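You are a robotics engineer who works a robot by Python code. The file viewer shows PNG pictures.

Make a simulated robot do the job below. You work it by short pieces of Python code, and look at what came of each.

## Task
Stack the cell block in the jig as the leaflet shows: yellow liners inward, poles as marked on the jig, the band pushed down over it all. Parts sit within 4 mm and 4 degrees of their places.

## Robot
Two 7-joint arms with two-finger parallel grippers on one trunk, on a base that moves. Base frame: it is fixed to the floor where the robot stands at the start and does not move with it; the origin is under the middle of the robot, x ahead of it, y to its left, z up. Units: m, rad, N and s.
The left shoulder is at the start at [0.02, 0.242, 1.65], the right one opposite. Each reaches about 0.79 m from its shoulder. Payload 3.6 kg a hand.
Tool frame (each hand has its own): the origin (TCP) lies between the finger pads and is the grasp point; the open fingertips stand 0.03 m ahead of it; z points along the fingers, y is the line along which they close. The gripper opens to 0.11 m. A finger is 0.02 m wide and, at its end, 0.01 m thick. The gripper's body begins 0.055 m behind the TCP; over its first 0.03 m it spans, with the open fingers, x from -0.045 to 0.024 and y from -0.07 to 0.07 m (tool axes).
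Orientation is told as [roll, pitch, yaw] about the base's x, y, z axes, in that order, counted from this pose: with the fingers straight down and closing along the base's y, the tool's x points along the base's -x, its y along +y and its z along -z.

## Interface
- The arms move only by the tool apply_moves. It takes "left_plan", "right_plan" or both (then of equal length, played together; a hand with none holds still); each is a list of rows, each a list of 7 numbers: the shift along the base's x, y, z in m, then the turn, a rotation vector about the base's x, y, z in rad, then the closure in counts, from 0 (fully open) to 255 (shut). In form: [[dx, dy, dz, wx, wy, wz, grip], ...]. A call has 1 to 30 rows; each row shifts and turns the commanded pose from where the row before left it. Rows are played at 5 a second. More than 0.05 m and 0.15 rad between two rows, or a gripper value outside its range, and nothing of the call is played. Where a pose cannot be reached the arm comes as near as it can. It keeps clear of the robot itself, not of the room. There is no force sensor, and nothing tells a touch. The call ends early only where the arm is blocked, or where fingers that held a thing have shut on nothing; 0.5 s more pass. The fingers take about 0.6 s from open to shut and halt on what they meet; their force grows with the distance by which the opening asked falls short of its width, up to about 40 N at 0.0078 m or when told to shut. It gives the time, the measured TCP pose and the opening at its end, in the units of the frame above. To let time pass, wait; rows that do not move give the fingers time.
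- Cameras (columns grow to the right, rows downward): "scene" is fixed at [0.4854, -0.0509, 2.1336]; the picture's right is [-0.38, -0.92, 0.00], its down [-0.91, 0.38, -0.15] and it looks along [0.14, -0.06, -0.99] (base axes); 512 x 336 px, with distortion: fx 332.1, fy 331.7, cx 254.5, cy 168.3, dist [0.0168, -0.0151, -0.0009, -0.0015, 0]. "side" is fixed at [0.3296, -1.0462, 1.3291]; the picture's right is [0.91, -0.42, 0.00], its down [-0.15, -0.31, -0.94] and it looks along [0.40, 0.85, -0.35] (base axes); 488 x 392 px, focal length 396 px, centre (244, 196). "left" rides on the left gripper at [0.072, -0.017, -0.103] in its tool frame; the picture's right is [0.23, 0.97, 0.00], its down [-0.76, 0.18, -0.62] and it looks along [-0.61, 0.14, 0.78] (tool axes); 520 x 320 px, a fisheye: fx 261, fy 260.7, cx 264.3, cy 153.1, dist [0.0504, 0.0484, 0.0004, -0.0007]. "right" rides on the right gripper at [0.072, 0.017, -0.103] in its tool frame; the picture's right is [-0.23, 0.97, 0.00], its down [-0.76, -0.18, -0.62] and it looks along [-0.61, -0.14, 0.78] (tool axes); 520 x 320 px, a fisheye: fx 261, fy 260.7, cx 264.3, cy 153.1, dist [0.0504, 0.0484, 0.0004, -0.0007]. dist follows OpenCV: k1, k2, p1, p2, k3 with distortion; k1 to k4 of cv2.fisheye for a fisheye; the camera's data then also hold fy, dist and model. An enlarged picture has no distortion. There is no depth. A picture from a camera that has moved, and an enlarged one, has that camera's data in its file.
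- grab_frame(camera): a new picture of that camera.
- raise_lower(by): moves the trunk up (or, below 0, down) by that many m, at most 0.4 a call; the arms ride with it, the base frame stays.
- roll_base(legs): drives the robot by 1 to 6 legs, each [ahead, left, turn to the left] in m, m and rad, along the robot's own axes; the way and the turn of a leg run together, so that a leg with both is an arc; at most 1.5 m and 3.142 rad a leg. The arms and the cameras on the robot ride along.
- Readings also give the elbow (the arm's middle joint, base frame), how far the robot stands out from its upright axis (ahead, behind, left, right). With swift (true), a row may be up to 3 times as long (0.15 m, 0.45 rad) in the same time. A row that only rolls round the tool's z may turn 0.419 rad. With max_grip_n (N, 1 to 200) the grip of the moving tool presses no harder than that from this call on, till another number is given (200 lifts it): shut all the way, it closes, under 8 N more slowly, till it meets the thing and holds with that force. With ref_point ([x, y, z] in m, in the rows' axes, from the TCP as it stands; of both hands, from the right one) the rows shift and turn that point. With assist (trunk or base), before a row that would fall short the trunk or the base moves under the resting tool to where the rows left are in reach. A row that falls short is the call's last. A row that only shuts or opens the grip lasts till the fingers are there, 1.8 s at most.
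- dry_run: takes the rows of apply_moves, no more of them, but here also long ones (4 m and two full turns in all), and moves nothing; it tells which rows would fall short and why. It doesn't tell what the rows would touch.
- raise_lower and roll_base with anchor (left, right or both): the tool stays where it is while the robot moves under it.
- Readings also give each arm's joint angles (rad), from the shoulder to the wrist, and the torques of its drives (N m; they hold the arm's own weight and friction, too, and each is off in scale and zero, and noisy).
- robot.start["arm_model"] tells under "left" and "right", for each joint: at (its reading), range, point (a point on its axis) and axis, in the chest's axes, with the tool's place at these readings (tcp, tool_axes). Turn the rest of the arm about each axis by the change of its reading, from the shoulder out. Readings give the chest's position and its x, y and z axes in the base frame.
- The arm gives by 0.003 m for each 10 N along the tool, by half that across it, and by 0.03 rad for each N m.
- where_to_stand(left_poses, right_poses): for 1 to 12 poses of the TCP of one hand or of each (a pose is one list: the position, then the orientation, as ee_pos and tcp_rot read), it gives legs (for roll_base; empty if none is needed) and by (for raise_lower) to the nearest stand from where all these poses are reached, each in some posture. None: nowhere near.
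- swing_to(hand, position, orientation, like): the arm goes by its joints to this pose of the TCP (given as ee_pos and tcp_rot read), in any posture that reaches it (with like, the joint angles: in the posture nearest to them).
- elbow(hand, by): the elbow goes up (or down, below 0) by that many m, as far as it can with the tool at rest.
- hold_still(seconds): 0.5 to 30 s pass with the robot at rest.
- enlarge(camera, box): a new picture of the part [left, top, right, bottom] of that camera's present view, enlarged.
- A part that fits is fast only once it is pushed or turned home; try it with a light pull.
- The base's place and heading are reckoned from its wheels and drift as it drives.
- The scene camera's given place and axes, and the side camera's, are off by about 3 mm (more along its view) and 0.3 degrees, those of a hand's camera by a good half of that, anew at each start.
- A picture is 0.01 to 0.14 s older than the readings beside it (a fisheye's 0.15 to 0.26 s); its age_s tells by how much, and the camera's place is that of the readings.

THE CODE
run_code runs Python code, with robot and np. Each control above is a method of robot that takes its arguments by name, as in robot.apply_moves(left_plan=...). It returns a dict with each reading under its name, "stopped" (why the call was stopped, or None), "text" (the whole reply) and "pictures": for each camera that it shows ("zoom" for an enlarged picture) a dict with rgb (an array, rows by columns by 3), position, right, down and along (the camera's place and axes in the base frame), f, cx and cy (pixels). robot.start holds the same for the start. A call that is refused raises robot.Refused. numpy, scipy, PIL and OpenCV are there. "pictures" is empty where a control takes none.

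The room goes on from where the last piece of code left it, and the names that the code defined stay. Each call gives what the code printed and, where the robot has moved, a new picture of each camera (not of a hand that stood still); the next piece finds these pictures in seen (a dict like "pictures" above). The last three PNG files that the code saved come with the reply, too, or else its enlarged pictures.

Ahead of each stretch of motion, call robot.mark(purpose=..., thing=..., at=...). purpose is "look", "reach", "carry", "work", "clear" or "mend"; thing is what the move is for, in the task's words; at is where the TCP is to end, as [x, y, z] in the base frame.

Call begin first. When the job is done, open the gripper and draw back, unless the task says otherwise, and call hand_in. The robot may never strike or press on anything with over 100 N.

Request:
begin()

```text
The code runs in /workdir/runs/start0.
time: 0.0
left_ee_pos: [0.3913, 0.5098, 1.2132]
left_tcp_rot: [0.001, 0.0, -0.001]
left_opening: 0.11
left_joint angles: [0.281, 0.548, 0.176, 1.251, 1.143, -2.035, 0.368]
left_joint torques: [10.62, 8.68, 3.49, 5.82, 0.11, -0.1, -0.15]
left_elbow: [0.124, 0.4095, 1.4076]
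right_ee_pos: [0.3599, -0.2014, 1.187]
right_tcp_rot: [-0.001, 0.002, 0.0]
right_opening: 0.1099
right_joint angles: [0.101, 0.115, -0.237, 1.717, 0.942, -2.243, 1.061]
right_joint torques: [8.8, -0.71, 0.79, 6.33, -0.05, 0.0, -0.02]
right_elbow: [0.0797, -0.2689, 1.3403]
trunk travel left (down, up): [-0.763, 0.0]
robot x, y, heading: [-0.0008, 0.0021, -0.001]
stands out: [0.445, 0.27, 0.58, 0.328]
chest position: [-0.0002, -0.0003, 1.6494]
chest axes: [[1.0, 0.0, 0.0007], [0.0, 1.0, -0.0001], [-0.0007, 0.0001, 1.0]]
at 0 s; pictures: scene, right, left, side
```

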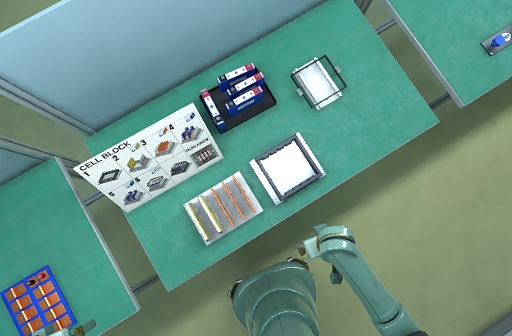

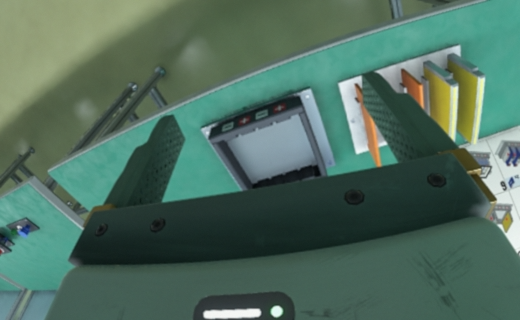

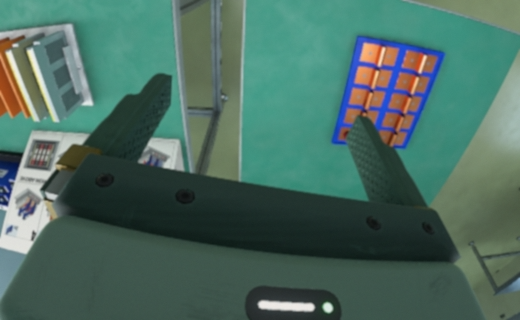

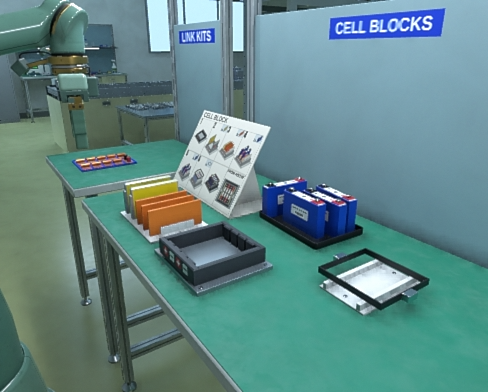

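```python
from PIL import Image
import cv2
def sv(p,name,scale=1):
    im=Image.fromarray(p['rgb'] if isinstance(p,dict) else p)
    if scale!=1: im=im.resize((int(im.width*scale),int(im.height*scale)),Image.LANCZOS)
    im.save(name)
def enl(cam,box,name=None):
    r=robot.enlarge(camera=cam,box=box)
    p=r['pictures']['zoom']
    if name: sv(p,name)
    return p
p=enl('scene',[70,95,230,220],'a.png')
print({k:v for k,v in p.items() if k!='rgb'},p['rgb'].shape)
p=enl('side',[170,105,275,220],'b.png')
print(robot.start.keys())
print(robot.start['arm_model'])
```

```text
{'position': array([ 0.4854, -0.0509,  2.1336]), 'right': array([-0.3816, -0.9243,  0.    ]), 'down': array([-0.9139,  0.3773, -0.1498]), 'along': array([ 0.1385, -0.0572, -0.9887]), 'f': 884.3, 'cx': 532.5, 'cy': 194.9, 'age_s': 0.032} (333, 512, 3)
dict_keys(['stopped', 'text', 'time', 'left_ee_pos', 'left_tcp_rot', 'left_opening', 'left_joint angles', 'left_joint torques', 'left_elbow', 'right_ee_pos', 'right_tcp_rot', 'right_opening', 'right_joint angles', 'right_joint torques', 'right_elbow', 'trunk travel left (down, up)', 'robot x, y, heading', 'stands out', 'chest position', 'chest axes', 'pictures', 'arm_model'])
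{'left': {'at': [0.28117, 0.54768, 0.1768, 1.25053, 1.14249, -2.03593, 0.36861], 'range': [[-1.15192, 2.96706], [-0.40143, 2.56563], [-2.56563, 2.56563], [0.03491, 2.51327], [-2.86234, 2.86234], [-2.86234, 2.86234], [-3.00197, 3.00197]], 'point': [[0.0195, 0.1735, 0.0003], [0.0195, 0.2415, 0.0003], [0.0417, 0.2902, -0.0765], [0.1204, 0.4084, -0.245], [0.2058, 0.4496, -0.2632], [0.3915, 0.5097, -0.2466], [0.3915, 0.5097, -0.3016]], 'axis': [[0.0, -1.0, -0.0001], [0.9606, 0.0, 0.2778], [-0.2371, -0.5208, 0.8201], [0.3114, -0.8404, -0.4436], [-0.9481, -0.3065, -0.0849], [-0.3113, -0.8077, 0.5007], [0.0012, 0.0002, 1.0]], 'slides': [False, False, False, False, False, False, False], 'tcp': [0.3913, 0.5096, -0.4366], 'tool_axes': [[-1.0, -0.0001, 0.0012], [-0.0001, 1.0, -0.0002], [-0.0012, -0.0002, -1.0]]}, 'right': {'at': [0.10158, 0.11502, -0.23806, 1.71758, 0.94178, -2.24205, 1.06029], 'range': [[-1.15192, 2.96706], [-0.40143, 2.56563], [-2.56563, 2.56563], [0.03491, 2.51327], [-2.86234, 2.86234], [-2.86234, 2.86234], [-3.00197, 3.00197]], 'point': [[0.0195, -0.1739, 0.0002], [0.0195, -0.2419, 0.0002], [0.029, -0.2526, -0.0923], [0.0793, -0.2708, -0.306], [0.1734, -0.2503, -0.3143], [0.3583, -0.2016, -0.2721], [0.3583, -0.2016, -0.3271]], 'axis': [[0.0, -1.0, -0.0001], [-0.9948, 0.0, -0.1016], [0.1009, -0.1146, -0.9883], [0.2232, -0.9654, 0.1347], [0.9443, 0.2484, 0.2157], [0.7553, -0.423, -0.5007], [-0.0006, 0.0001, -1.0]], 'slides': [False, False, False, False, False, False, False], 'tcp': [0.3582, -0.2016, -0.4621], 'tool_axes': [[-1.0, -0.0001, 0.0006], [-0.0001, 1.0, 0.0001], [-0.0006, 0.0001, -1.0]]}}
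at 0 s; pictures: a.png, b.png
```

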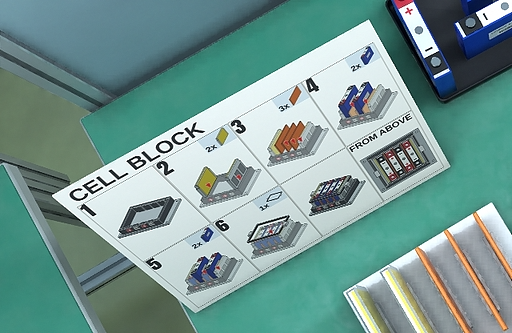

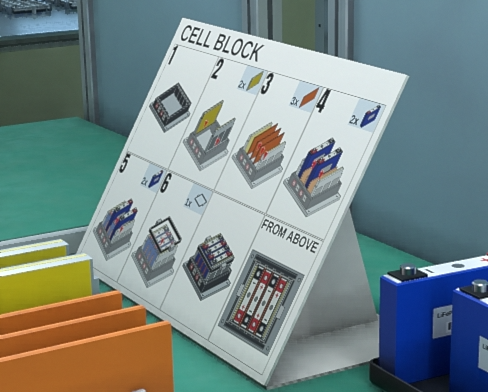

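```python
p=enl('scene',[95,135,180,190]);sv(p,'a.png',2)
p=enl('scene',[150,108,230,170]);sv(p,'b.png',2)
p=enl('scene',[115,155,200,210]);sv(p,'c.png',2)
```

```text
at 0 s; pictures: a.png, b.png, c.png
```

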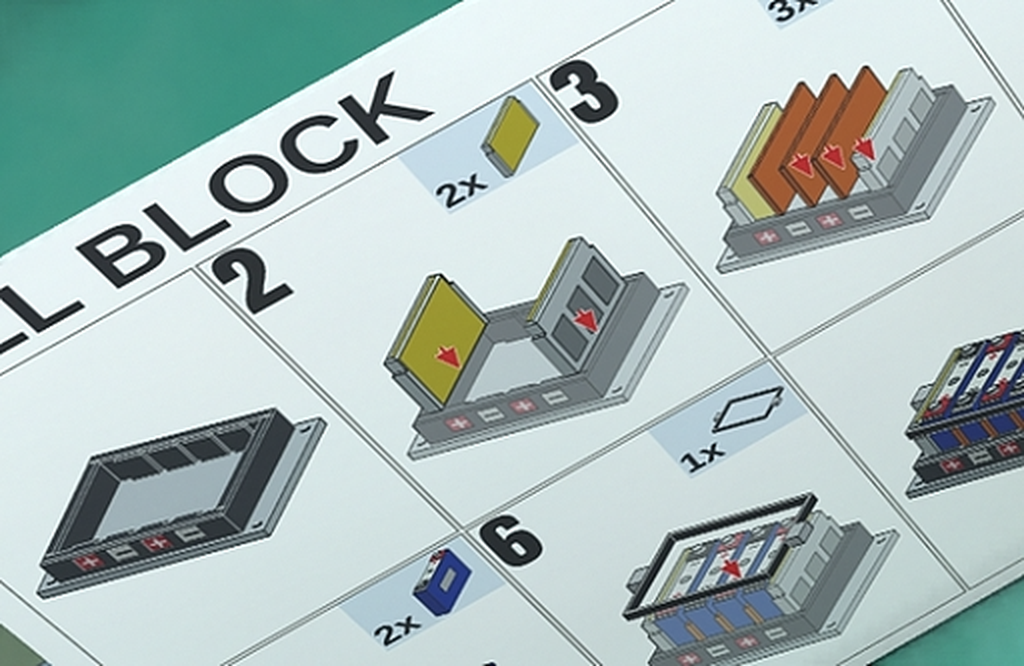

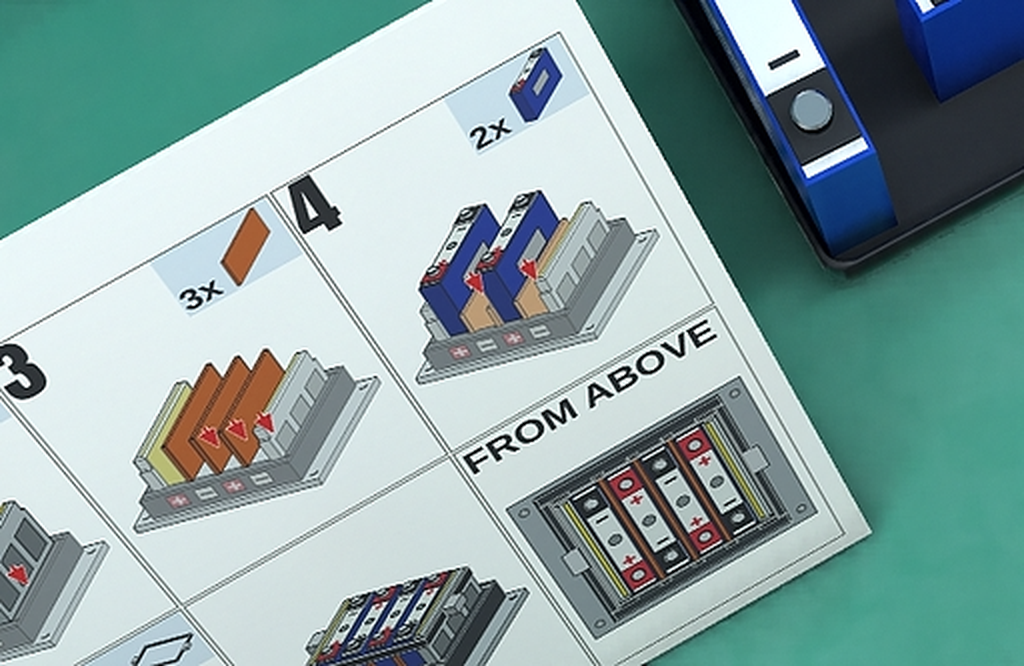

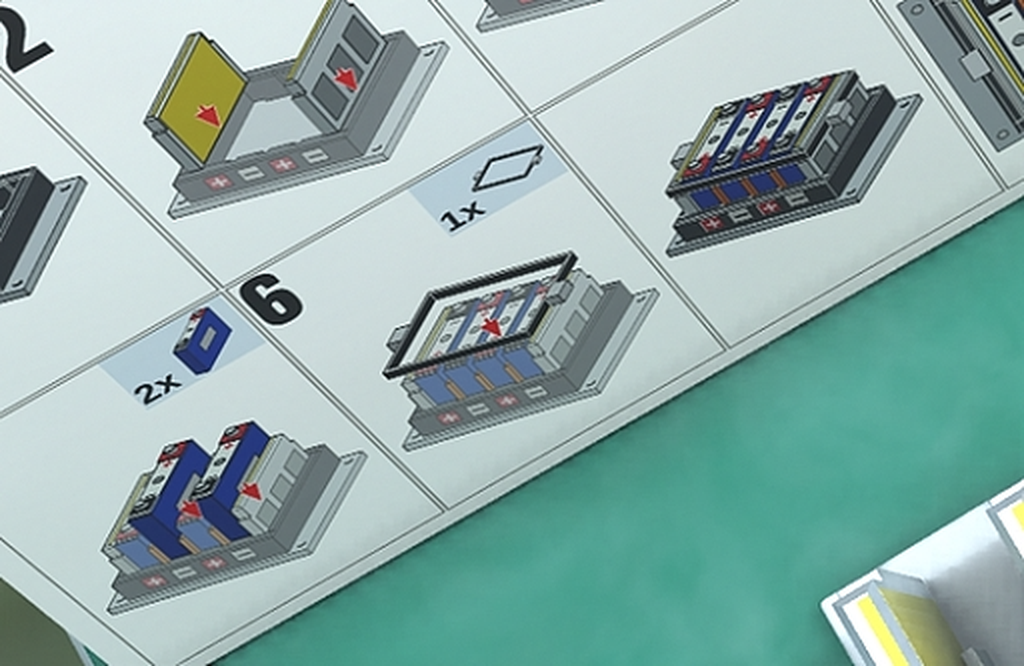

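```python
p=enl('side',[190,120,255,172]);sv(p,'a.png',2)
p=enl('side',[178,155,243,207]);sv(p,'b.png',2)
p=enl('scene',[175,135,235,175]);sv(p,'c.png',2)
```

```text
at 0 s; pictures: a.png, b.png, c.png
```

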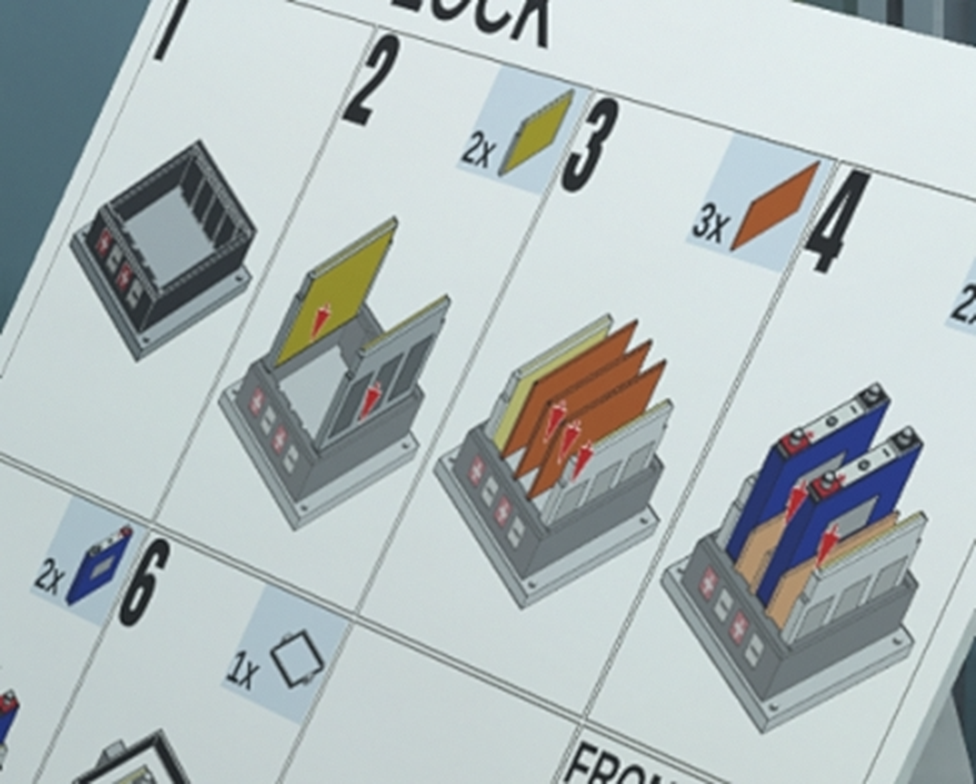

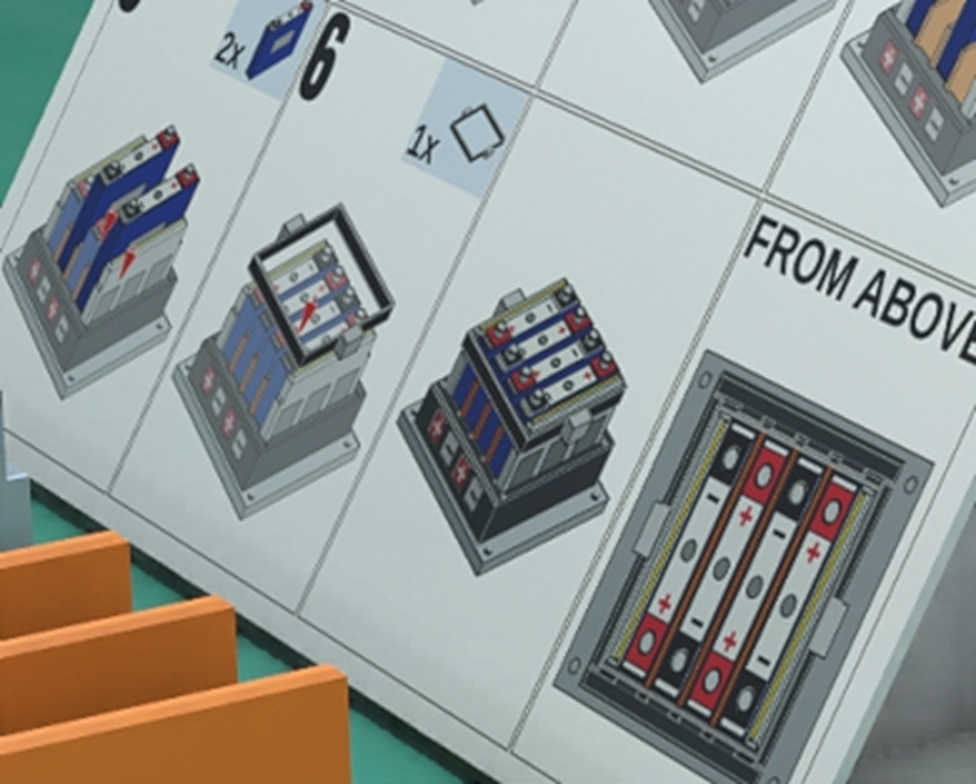

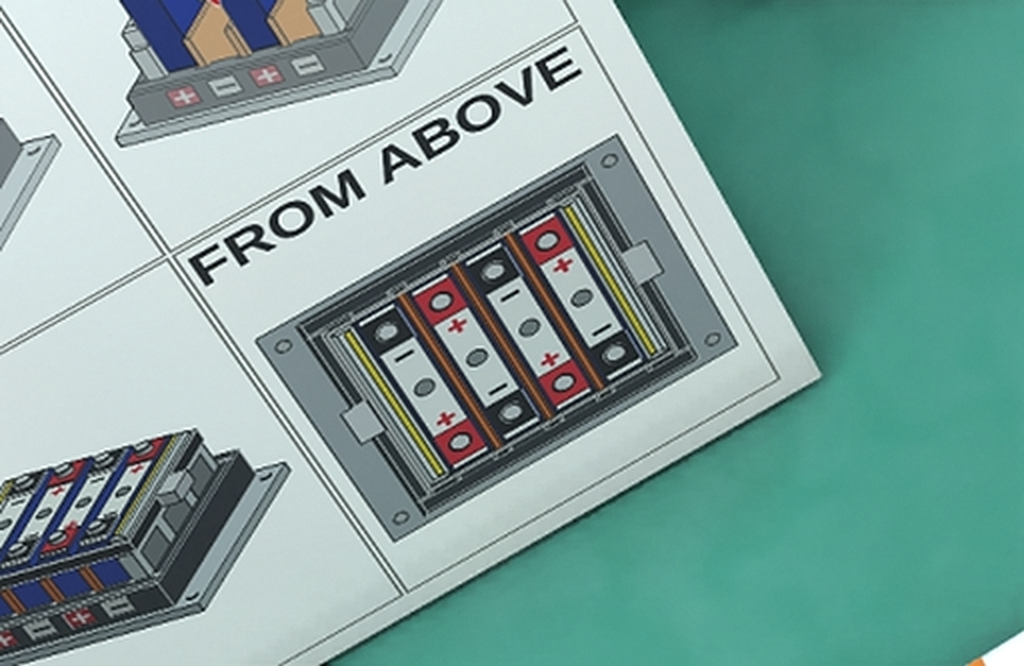

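```python
Pj=enl('scene',[240,128,335,208]);sv(Pj,'a.png',2)
Pr=enl('scene',[175,165,270,250]);sv(Pr,'b.png',2)
Pc=enl('scene',[192,55,282,135]);sv(Pc,'c.png',2)
```

```text
at 0 s; pictures: a.png, b.png, c.png
```

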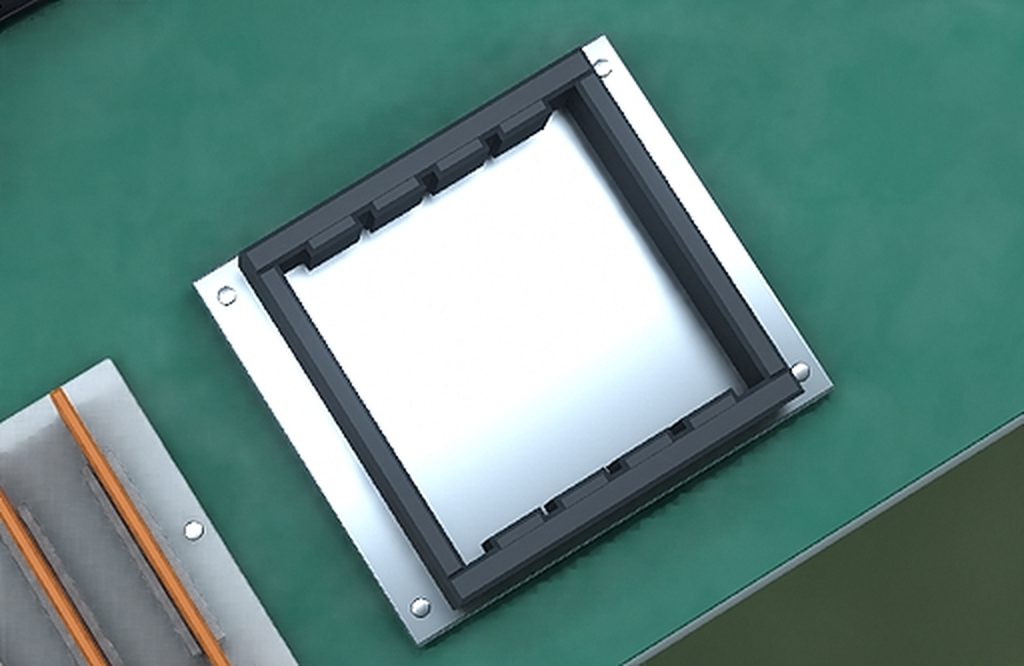

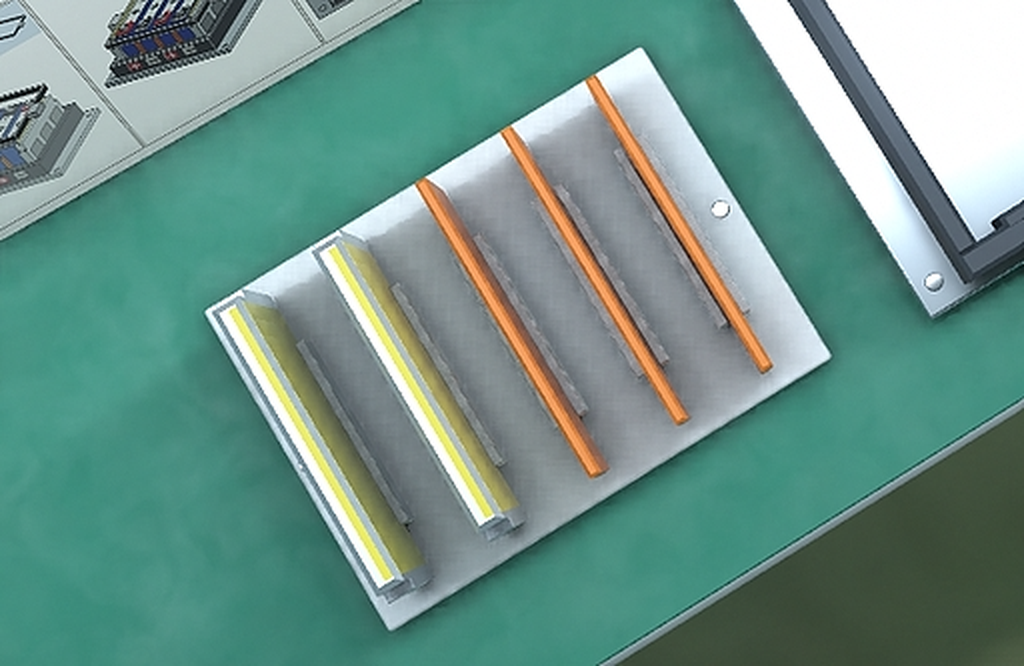

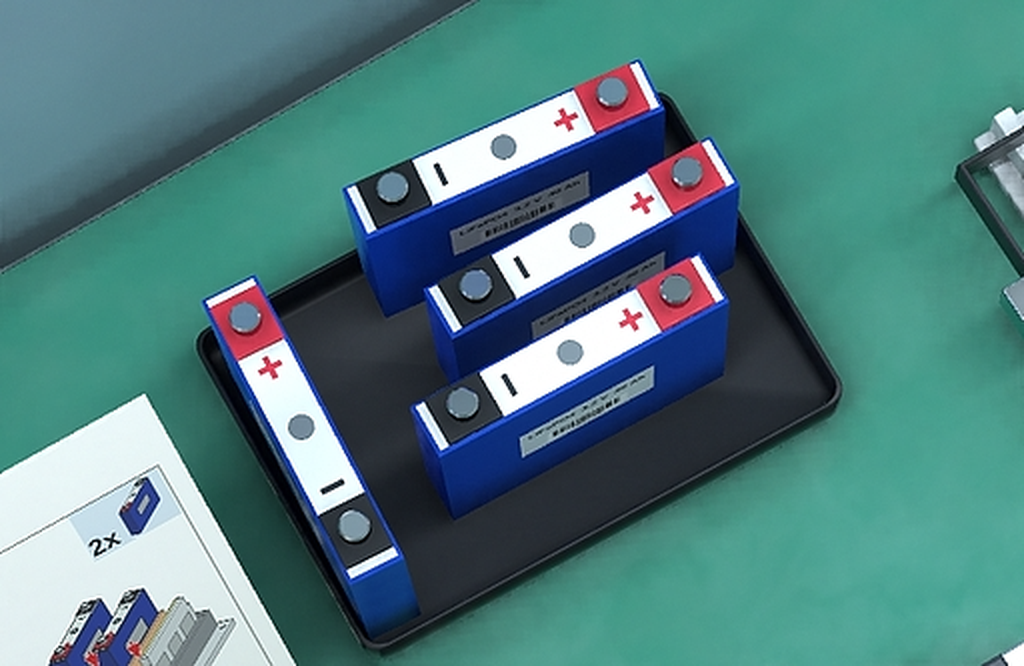

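```python
Sj=enl('side',[150,205,280,305]);sv(Sj,'a.png',2)
Sr=enl('side',[115,165,215,250]);sv(Sr,'b.png',2)
Sc=enl('side',[255,165,370,255]);sv(Sc,'c.png',2)
```

```text
at 0 s; pictures: a.png, b.png, c.png
```

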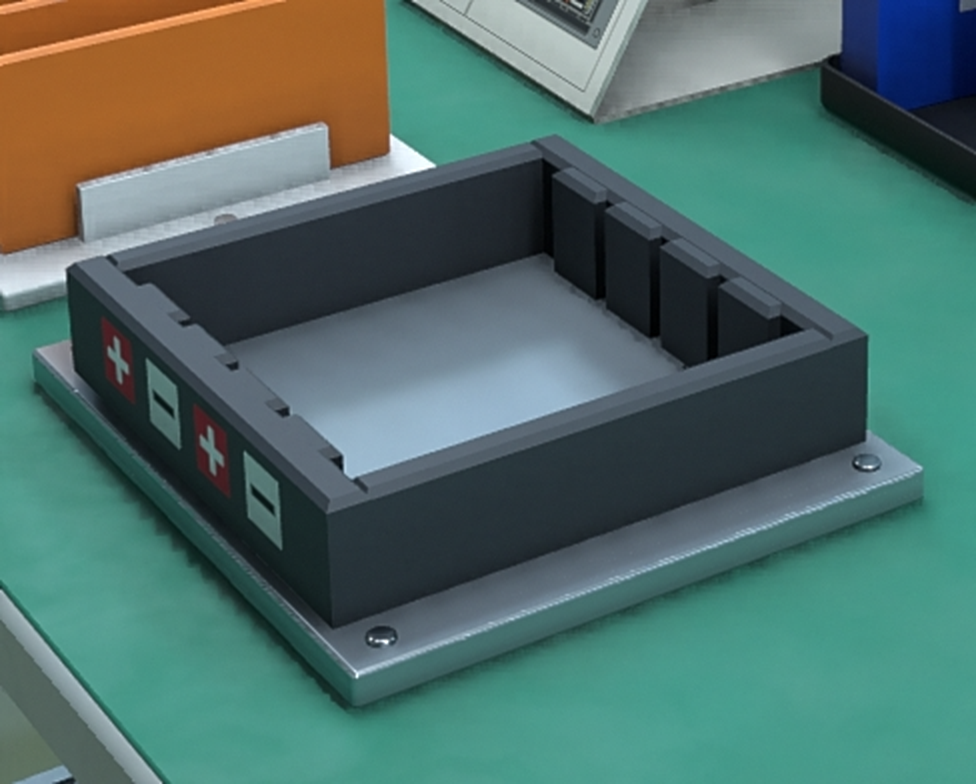

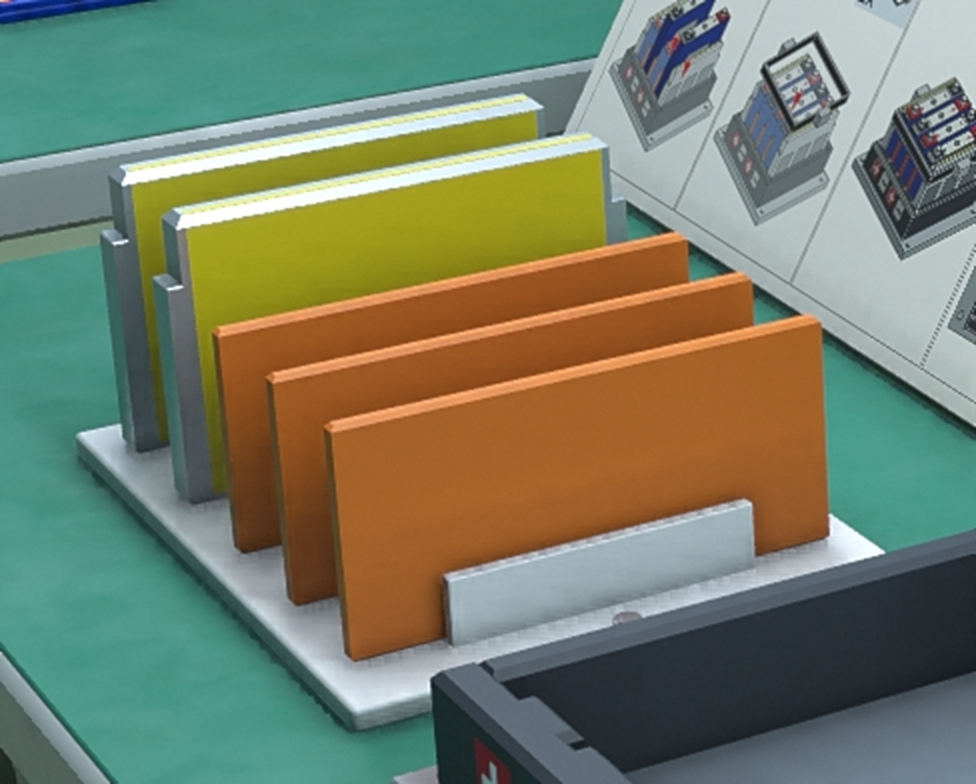

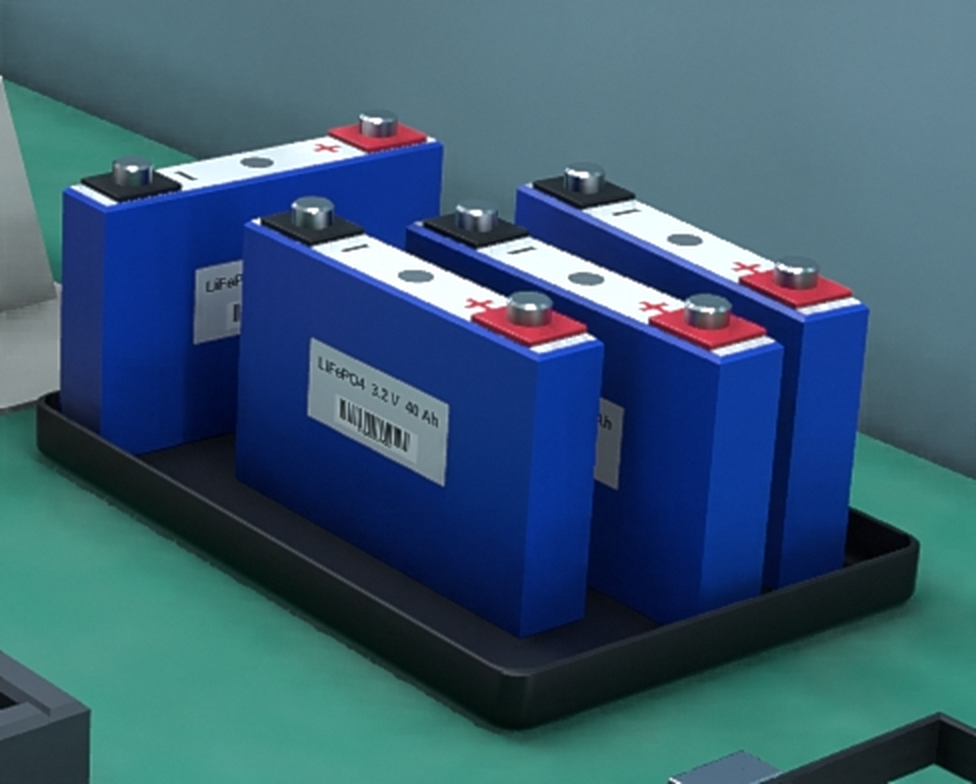

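```python
Pb=enl('scene',[277,50,362,115]);sv(Pb,'a.png',2)
Sb=enl('side',[310,235,435,325]);sv(Sb,'b.png',2)
Rj=enl('right',[190,75,350,200]);sv(Rj,'c.png',2)
print({k:v for k,v in Rj.items() if k!='rgb'})
print({c:{k:v for k,v in p.items() if k!='rgb'} for c,p in robot.start['pictures'].items()})
```

```text
{'position': array([ 0.2865, -0.1852,  1.2903]), 'right': array([2.260e-01, 9.742e-01, 2.000e-04]), 'down': array([ 0.7623, -0.177 ,  0.6225]), 'along': array([ 0.6065, -0.1406, -0.7826]), 'f': 804.8, 'cx': 240.4, 'cy': 312.1, 'age_s': 0.232}
{'scene': {'position': array([ 0.4854, -0.0509,  2.1336]), 'right': array([-0.3816, -0.9243,  0.    ]), 'down': array([-0.9139,  0.3773, -0.1498]), 'along': array([ 0.1385, -0.0572, -0.9887]), 'f': 332.1, 'cx': 254.5, 'cy': 168.3, 'fy': 331.7, 'dist': array([ 0.0168, -0.0151, -0.0009, -0.0015,  0.    ]), 'model': 'radial', 'age_s': 0.032}, 'right': {'position': array([ 0.2865, -0.1852,  1.2903]), 'right': array([2.260e-01, 9.742e-01, 2.000e-04]), 'down': array([ 0.7623, -0.177 ,  0.6225]), 'along': array([ 0.6065, -0.1406, -0.7826]), 'f': 261.0, 'cx': 264.3, 'cy': 153.1, 'fy': 260.7, 'dist': array([ 0.0504,  0.0484,  0.0004, -0.0007]), 'model': 'fisheye', 'age_s': 0.232}, 'left': {'position': array([0.3186, 0.4933, 1.3155]), 'right': array([-2.277e-01,  9.737e-01, -7.000e-04]), 'down': array([0.7619, 0.1785, 0.6226]), 'along': array([ 0.6064,  0.1413, -0.7825]), 'f': 261.0, 'cx': 264.3, 'cy': 153.1, 'fy': 260.7, 'dist': array([ 0.0504,  0.0484,  0.0004, -0.0007]), 'model': 'fisheye', 'age_s': 0.172}, 'side': {'position': array([ 0.3296, -1.0462,  1.3291]), 'right': array([ 0.9067, -0.4218,  0.    ]), 'down': array([-0.1456, -0.3129, -0.9385]), 'along': array([ 0.3959,  0.851 , -0.3451]), 'f': 395.7, 'cx': 244.0, 'cy': 196.0,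 'age_s': 0.035}}
at 0 s; pictures: a.png, b.png, c.png
```

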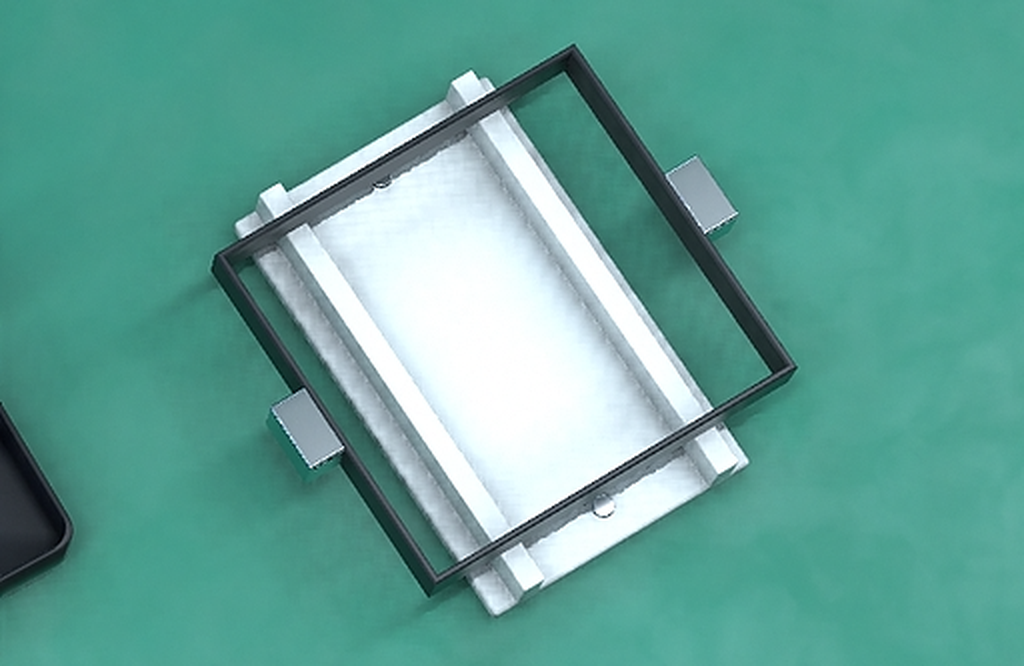

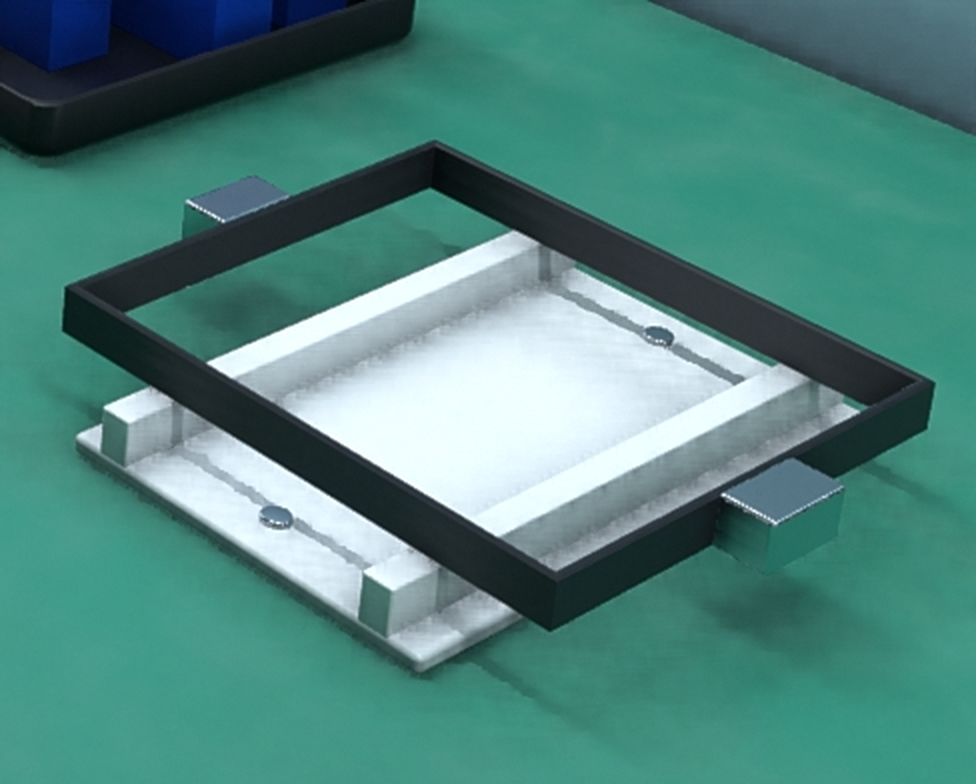

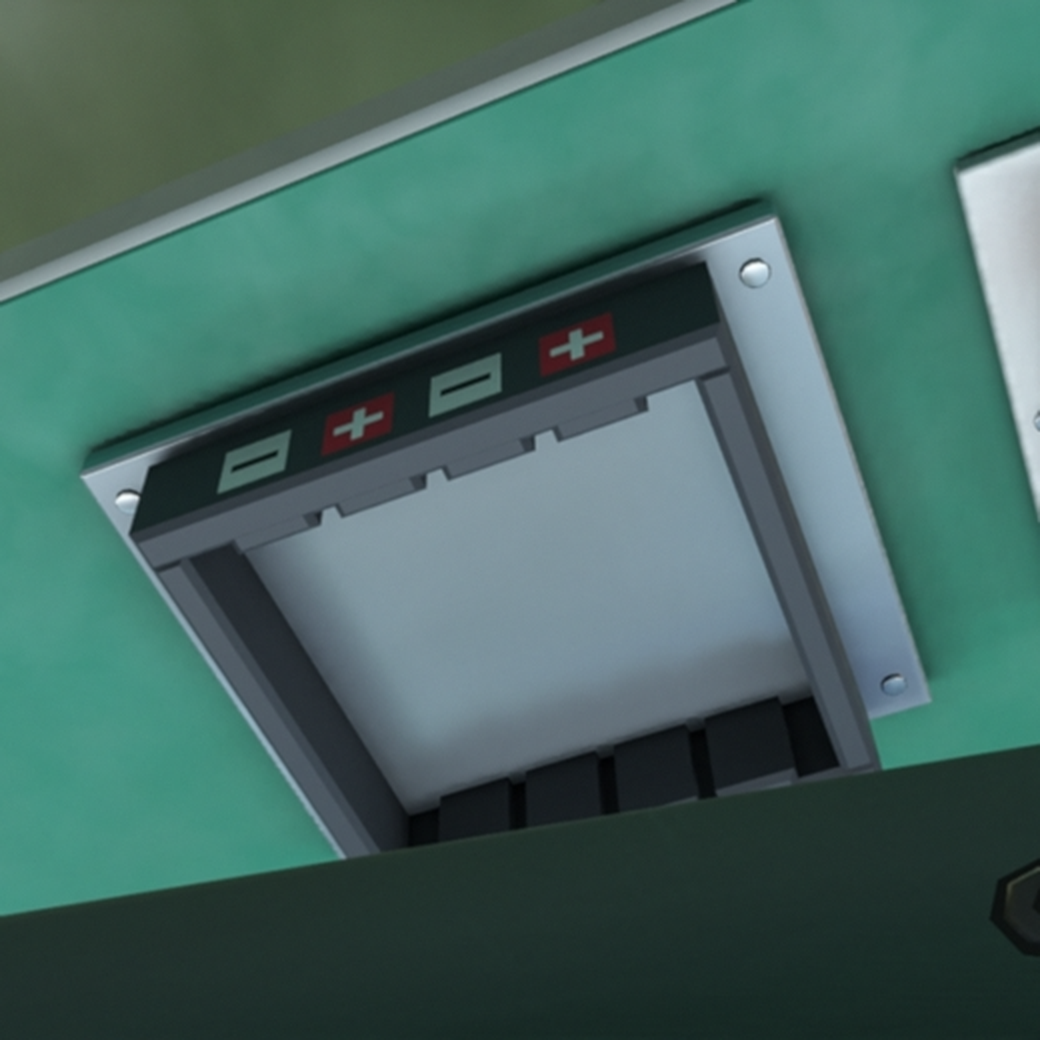

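```python
np.set_printoptions(precision=4,suppress=True,linewidth=150)
def ray(p,U,V,s=2):
    u,v=U/s,V/s
    d=p['along']+p['right']*(u-p['cx'])/p['f']+p['down']*(v-p['cy'])/p['f']
    return np.array(p['position']),d/np.linalg.norm(d)
def tri(*rays):
    A=np.zeros((3,3));b=np.zeros(3)
    for o,d in rays:
        M=np.eye(3)-np.outer(d,d);A+=M;b+=M@o
    x=np.linalg.solve(A,b)
    return x,np.array([np.linalg.norm(np.cross(x-o,d)) for o,d in rays])
def onz(r,z):
    o,d=r;return o+d*(z-o[2])/d[2]
def proj(p,X,s=2):
    X=np.atleast_2d(X)-p['position']
    z=X@p['along']
    return np.c_[(X@p['right']/z*p['f']+p['cx'])*s,(X@p['down']/z*p['f']+p['cy'])*s]
print('jig screws')
print('FR',tri(ray(Pj,800,371),ray(Sj,381,635),ray(Rj,127,501)))
print('BR',tri(ray(Pj,602,68),ray(Sj,866,461)))
print('FL',tri(ray(Pj,420,607),ray(Rj,755,273)))
print('BL',tri(ray(Pj,227,295),ray(Rj,893,685)))
print('plate corners')
print('FR',tri(ray(Pj,833,385),ray(Sj,357,677),ray(Rj,82,474)))
print('BR',tri(ray(Pj,604,35),ray(Sj,923,467)))
print('FL',tri(ray(Pj,418,645),ray(Sj,33,351),ray(Rj,777,216)))
print('BL',tri(ray(Pj,192,284),ray(Rj,930,701)))
print('wall top corners')
print('FR',tri(ray(Pj,803,391),ray(Sj,328,513),ray(Rj,131,535)))
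print('BR',tri(ray(Pj,581,47),ray(Sj,868,335)))
print('FL',tri(ray(Pj,457,609),ray(Sj,67,268),ray(Rj,722,322)))
print('BL',tri(ray(Pj,238,256),ray(Sj,555,134)))
print('orange1',tri(ray(Pr,766,371),ray(Sr,328,424)),tri(ray(Pr,591,77),ray(Sr,817,315)))
print('orange2',tri(ray(Pr,683,422),ray(Sr,270,375)),tri(ray(Pr,506,129),ray(Sr,747,273)))
print('orange3',tri(ray(Pr,595,475),ray(Sr,217,328)),tri(ray(Pr,421,181),ray(Sr,682,234)))
print('end1',tri(ray(Pr,487,523),ray(Sr,174,209)),tri(ray(Pr,329,248),ray(Sr,591,134)))
print('end2',tri(ray(Pr,386,584),ray(Sr,121,167)),tri(ray(Pr,229,309),ray(Sr,524,96)))
print('cellA',tri(ray(Pc,353,526),ray(Sc,132,163)),tri(ray(Pc,245,317),ray(Sc,377,117)))
print('cellB',tri(ray(Pc,462,402),ray(Sc,312,205)),tri(ray(Pc,676,289),ray(Sc,530,300)))
print('cellC',tri(ray(Pc,475,284),ray(Sc,476,208)),tri(ray(Pc,687,172),ray(Sc,708,302)))
print('cellD',tri(ray(Pc,393,187),ray(Sc,584,170)),tri(ray(Pc,612,91),ray(Sc,797,264)))
print('band',tri(ray(Pb,213,256),ray(Sb,435,141)),tri(ray(Pb,575,44),ray(Sb,935,383)),tri(ray(Pb,797,368),ray(Sb,555,579)),tri(ray(Pb,434,583),ray(Sb,65,287)),sep='\n')
```

```text
jig screws
FR (array([ 0.5471, -0.3609,  0.861 ]), array([0.0013, 0.0017, 0.0027]))
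BR (array([ 0.716 , -0.3327,  0.8621]), array([0.0003, 0.0003]))
FL (array([ 0.5151, -0.1547,  0.8518]), array([0., 0.]))
BL (array([ 0.6836, -0.1272,  0.8557]), array([0.0005, 0.0005]))
plate corners
FR (array([ 0.5357, -0.3728,  0.8579]), array([0.0008, 0.0017, 0.0024]))
BR (array([ 0.7312, -0.3406,  0.8602]), array([0.0009, 0.0009]))
FL (array([ 0.4983, -0.1465,  0.8581]), array([0.0009, 0.0018, 0.0025]))
BL (array([ 0.6949, -0.1144,  0.8548]), array([0.0002, 0.0002]))
wall top corners
FR (array([ 0.5369, -0.3496,  0.8968]), array([0.0009, 0.0016, 0.0022]))
BR (array([ 0.7224, -0.3198,  0.8982]), array([0.0006, 0.0006]))
FL (array([ 0.507 , -0.1671,  0.8961]), array([0.001 , 0.0024, 0.0026]))
BL (array([ 0.6923, -0.1368,  0.8988]), array([0.0006, 0.0006]))
orange1 (array([ 0.5059, -0.0614,  0.9312]), array([0.0011, 0.0011])) (array([ 0.6621, -0.0378,  0.9317]), array([0.0005, 0.0005]))
orange2 (array([ 0.4986, -0.0174,  0.9318]), array([0.0007, 0.0007])) (array([0.6545, 0.0079, 0.9316]), array([0.0004, 0.0004]))
orange3 (array([0.4918, 0.0287, 0.9318]), array([0.0007, 0.0007])) (array([0.647 , 0.0533, 0.9315]), array([0.0004, 0.0004]))
end1 (array([0.4902, 0.0796, 0.9547]), array([0.0005, 0.0005])) (array([0.6314, 0.1009, 0.9542]), array([0.0003, 0.0003]))
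end2 (array([0.4824, 0.131 , 0.9543]), array([0.0003, 0.0003])) (array([0.6225, 0.1526, 0.9542]), array([0.0001, 0.0001]))
cellA (array([ 0.8723, -0.0661,  0.9592]), array([0.0003, 0.0003])) (array([ 0.9795, -0.0568,  0.9593]), array([0.0001, 0.0001]))
cellB (array([ 0.9063, -0.1313,  0.9592]), array([0., 0.])) (array([ 0.9191, -0.2391,  0.9595]), array([0.0005, 0.0005]))
cellC (array([ 0.955 , -0.157 ,  0.9591]), array([0.0001, 0.0001])) (array([ 0.9678, -0.2646,  0.9598]), array([0.0005, 0.0005]))
cellD (array([ 1.0111, -0.14  ,  0.9596]), array([0., 0.])) (array([ 1.0161, -0.248 ,  0.9596]), array([0.0002, 0.0002]))
band
(array([ 0.9532, -0.3984,  0.8833]), array([0.0007, 0.0007]))
(array([ 0.9789, -0.5635,  0.8842]), array([0.0004, 0.0004]))
(array([ 0.825 , -0.5878,  0.8843]), array([0.0005, 0.0005]))
(array([ 0.7993, -0.4236,  0.8835]), array([0., 0.]))
at 0 s; pictures: none, as the robot has not moved
```

```python
th=np.radians(9.3)
poses=[[0.553,0.142,0.96,0,0,th],[0.553,0.142,1.10,0,0,th],[0.584,-0.05,0.94,0,0,th],[0.615,-0.243,0.94,0,0,th],[0.627,-0.315,0.96,0,0,th+np.pi],
[0.926,-0.061,0.96,0,0,0.09],[1.013,-0.194,0.96,0,0,1.62],[1.013,-0.194,1.09,0,0,1.62],[0.889,-0.493,0.89,0,0,th],[0.905,-0.585,0.89,0,0,th+1.57]]
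r=robot.where_to_stand(right_poses=poses);print(r['text'])
r=robot.where_to_stand(right_poses=poses[:5]);print(r['text'])
r=robot.where_to_stand(right_poses=poses[3:]);print(r['text'])
r=robot.where_to_stand(right_poses=poses[3:],left_poses=poses[:4]);print(r['text'])
A=enl('scene',[60,0,450,300]);sv(A,'a.png',2)
B=enl('side',[40,90,440,392]);sv(B,'b.png',2)
C=enl('side',[0,0,130,130]);sv(C,'c.png',2)
```

```text
legs: None
by: None
legs: [[0.15, 0.075, 0.0]]
by: -0.4
legs: None
by: None
legs: None
by: None
at 0 s; pictures: scene, side, a.png, b.png, c.png
```

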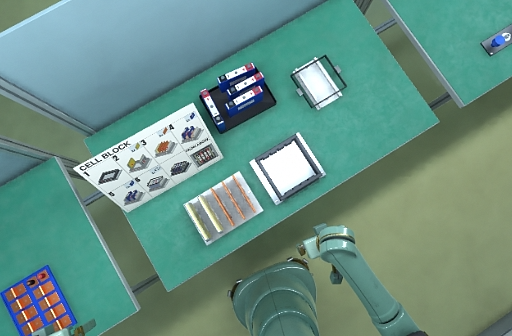

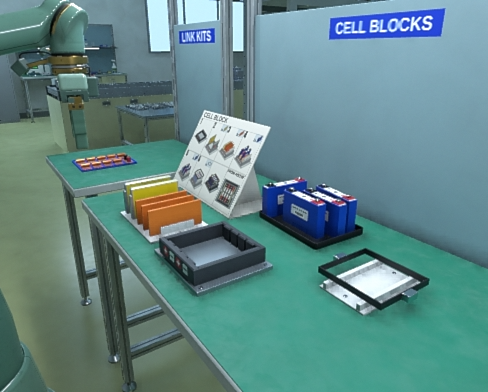

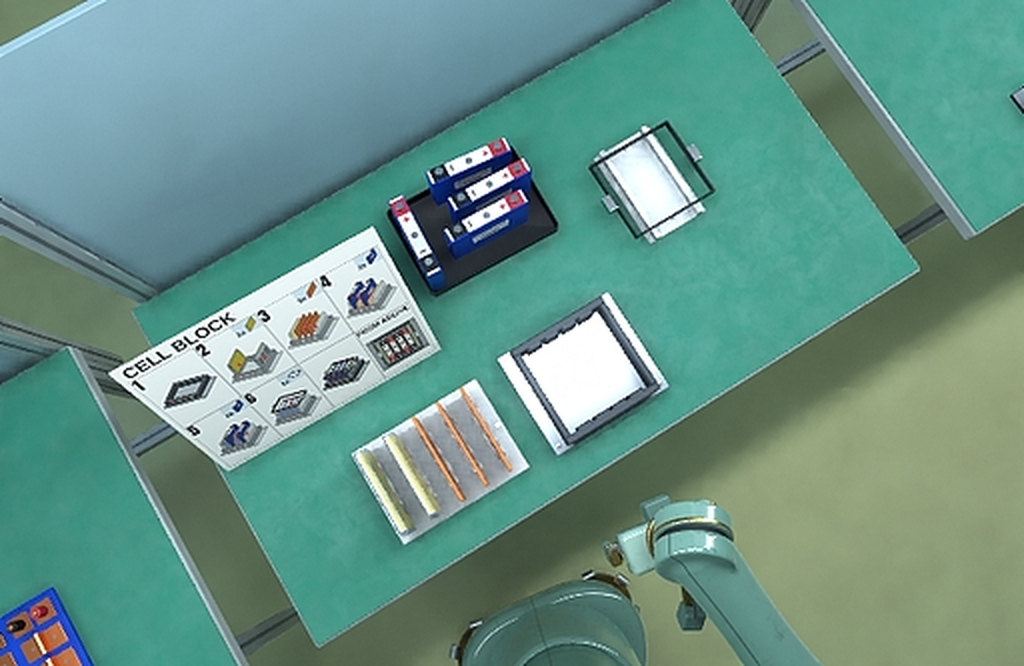

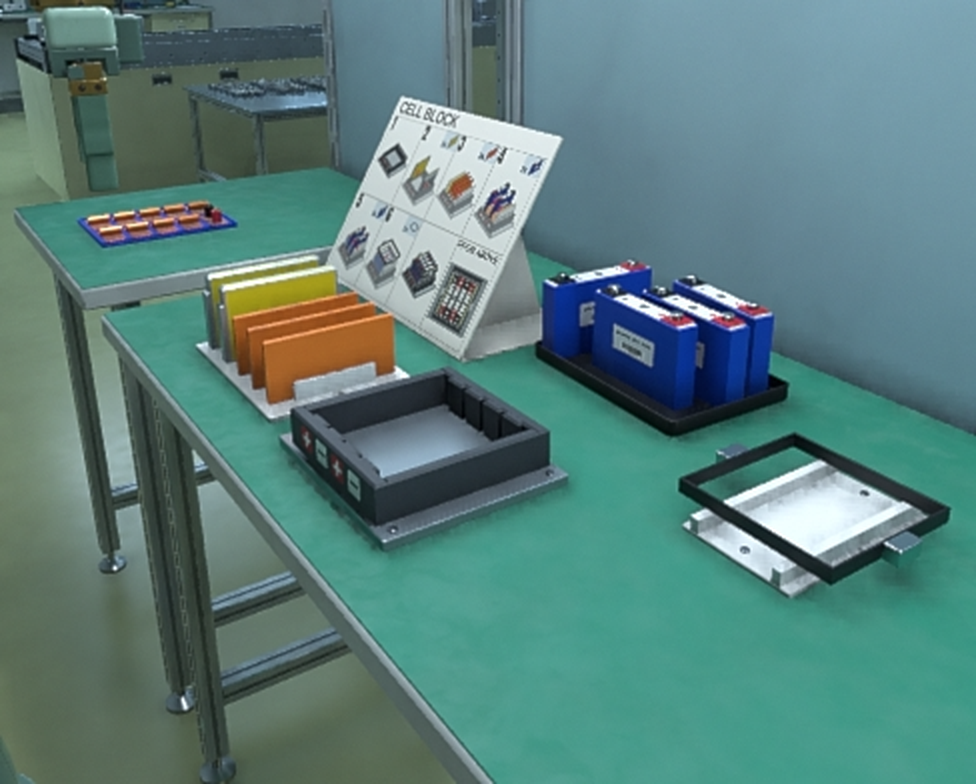

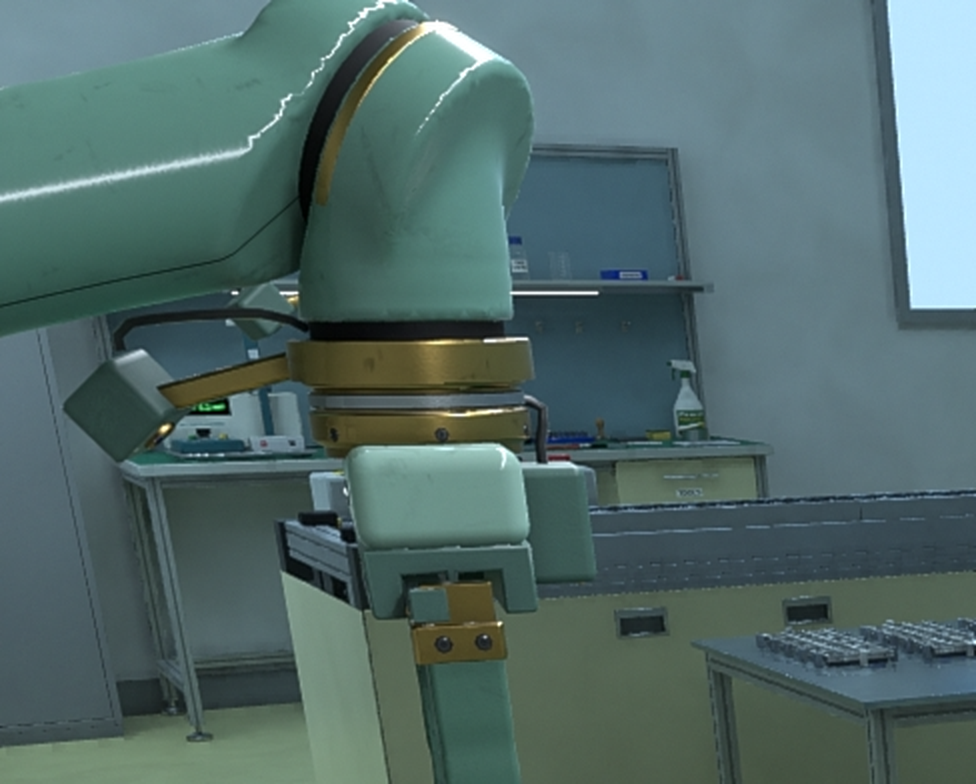

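```python
print('leaflet TR',tri(ray(A,373,226),ray(B,562,136)),'BR',tri(ray(A,440,350),ray(B,461,356)))
print('leaflet TL',tri(ray(A,110,372),ray(B,401,97)))
print('table',onz(ray(A,317,646),0.85),onz(ray(A,919,268),0.85),onz(ray(A,132,312),0.85),onz(ray(A,600,40),0.85))
for q in poses[5:]:
    r=robot.where_to_stand(right_poses=[q]);print(q,r['text'].replace('\n',' '))
for q in poses[5:8]:
    r=robot.where_to_stand(right_poses=[q,poses[3]]);print('with jig',q,r['text'].replace('\n',' '))
    r=robot.where_to_stand(left_poses=[q,poses[3]]);print('L with jig',q,r['text'].replace('\n',' '))
r=robot.dry_run(right_plan=[[1.013-0.36,0,0.96-1.187,0,0,1.57,0]]);print(r['text'])
r=robot.dry_run(right_plan=[[0.615-0.36,0,0.96-1.187,0,0,0,0]]);print(r['text'])
```

```text
leaflet TR (array([ 0.899 , -0.0097,  1.1167]), array([0.0006, 0.0006])) BR (array([ 0.7503, -0.0281,  0.8576]), array([0.0025, 0.0025]))
leaflet TL (array([0.84  , 0.4058, 1.1146]), array([0.0018, 0.0018]))
table [0.3618 0.3468 0.85  ] [ 0.56   -0.8784  0.85  ] [1.0227 0.4546 0.85  ] [ 1.187  -0.5257  0.85  ]
[0.926, -0.061, 0.96, 0, 0, 0.09] legs: [[0.3, 0.0, 0.0], [0.0, 0.0, 0.524]] by: -0.4
[1.013, -0.194, 0.96, 0, 0, 1.62] legs: [[0.3, -0.075, 0.0], [0.0, 0.0, 1.047]] by: -0.4
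[1.013, -0.194, 1.09, 0, 0, 1.62] legs: [[0.3, -0.075, 0.0], [0.0, 0.0, 1.047]] by: -0.4
[0.889, -0.493, 0.89, 0, 0, np.float64(0.16231562043547265)] legs: [[0.375, -0.225, 0.0]] by: -0.4
[0.905, -0.585, 0.89, 0, 0, np.float64(1.7323156204354726)] legs: [[0.375, -0.225, 0.0], [0.0, 0.0, 0.262]] by: -0.4
with jig [0.926, -0.061, 0.96, 0, 0, 0.09] legs: [[0.225, 0.0, 0.0], [0.0, 0.0, 1.047]] by: -0.4
L with jig [0.926, -0.061, 0.96, 0, 0, 0.09] legs: [[0.3, -0.225, 0.0], [0.0, 0.0, -0.262]] by: -0.5
with jig [1.013, -0.194, 0.96, 0, 0, 1.62] legs: [[0.3, -0.075, 0.0], [0.0, 0.0, 1.047]] by: -0.3
L with jig [1.013, -0.194, 0.96, 0, 0, 1.62] legs: [[0.3, -0.075, 0.0], [0.0, 0.0, -1.047]] by: -0.4
with jig [1.013, -0.194, 1.09, 0, 0, 1.62] legs: [[0.3, -0.075, 0.0], [0.0, 0.0, 1.047]] by: -0.3
L with jig [1.013, -0.194, 1.09, 0, 0, 1.62] legs: [[0.3, -0.225, 0.0], [0.0, 0.0, -1.047]] by: -0.3
right hand would fall short: row 1 (row 1: the arm is stretched; short by 0.517 m and 1.169 rad; no clear posture reaches the last pose from here; it does with the base 0.6 m ahead and 0.0 to the left and the trunk moved by -0.15; with assist the robot looks for a place from which the rows are in reach)
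right hand would fall short: row 1 (row 1: the arm is stretched; short by 0.175 m and 0.0 rad; the last pose is in reach with the trunk moved by -0.45 m; with assist the robot looks for a place from which the rows are in reach)
at 0 s; pictures: scene, side
```

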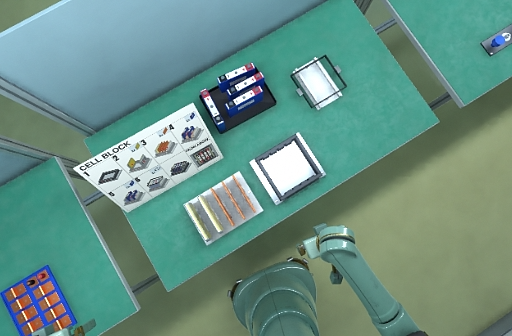

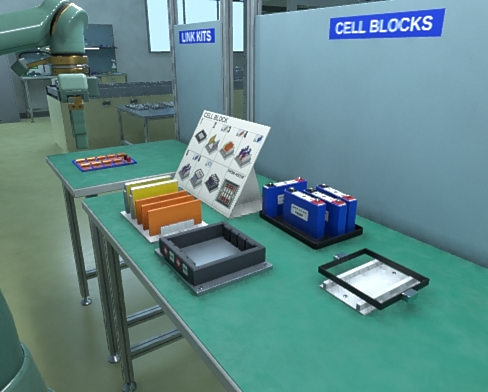

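```python
A=enl('scene',[200,216,400,336]);sv(A,'a.png',2)
B=enl('side',[0,190,250,392]);sv(B,'b.png',2)
sv(robot.grab_frame(camera='left')['pictures']['left'],'c.png',2)
```

```text
at 0 s; pictures: a.png, b.png, c.png
```

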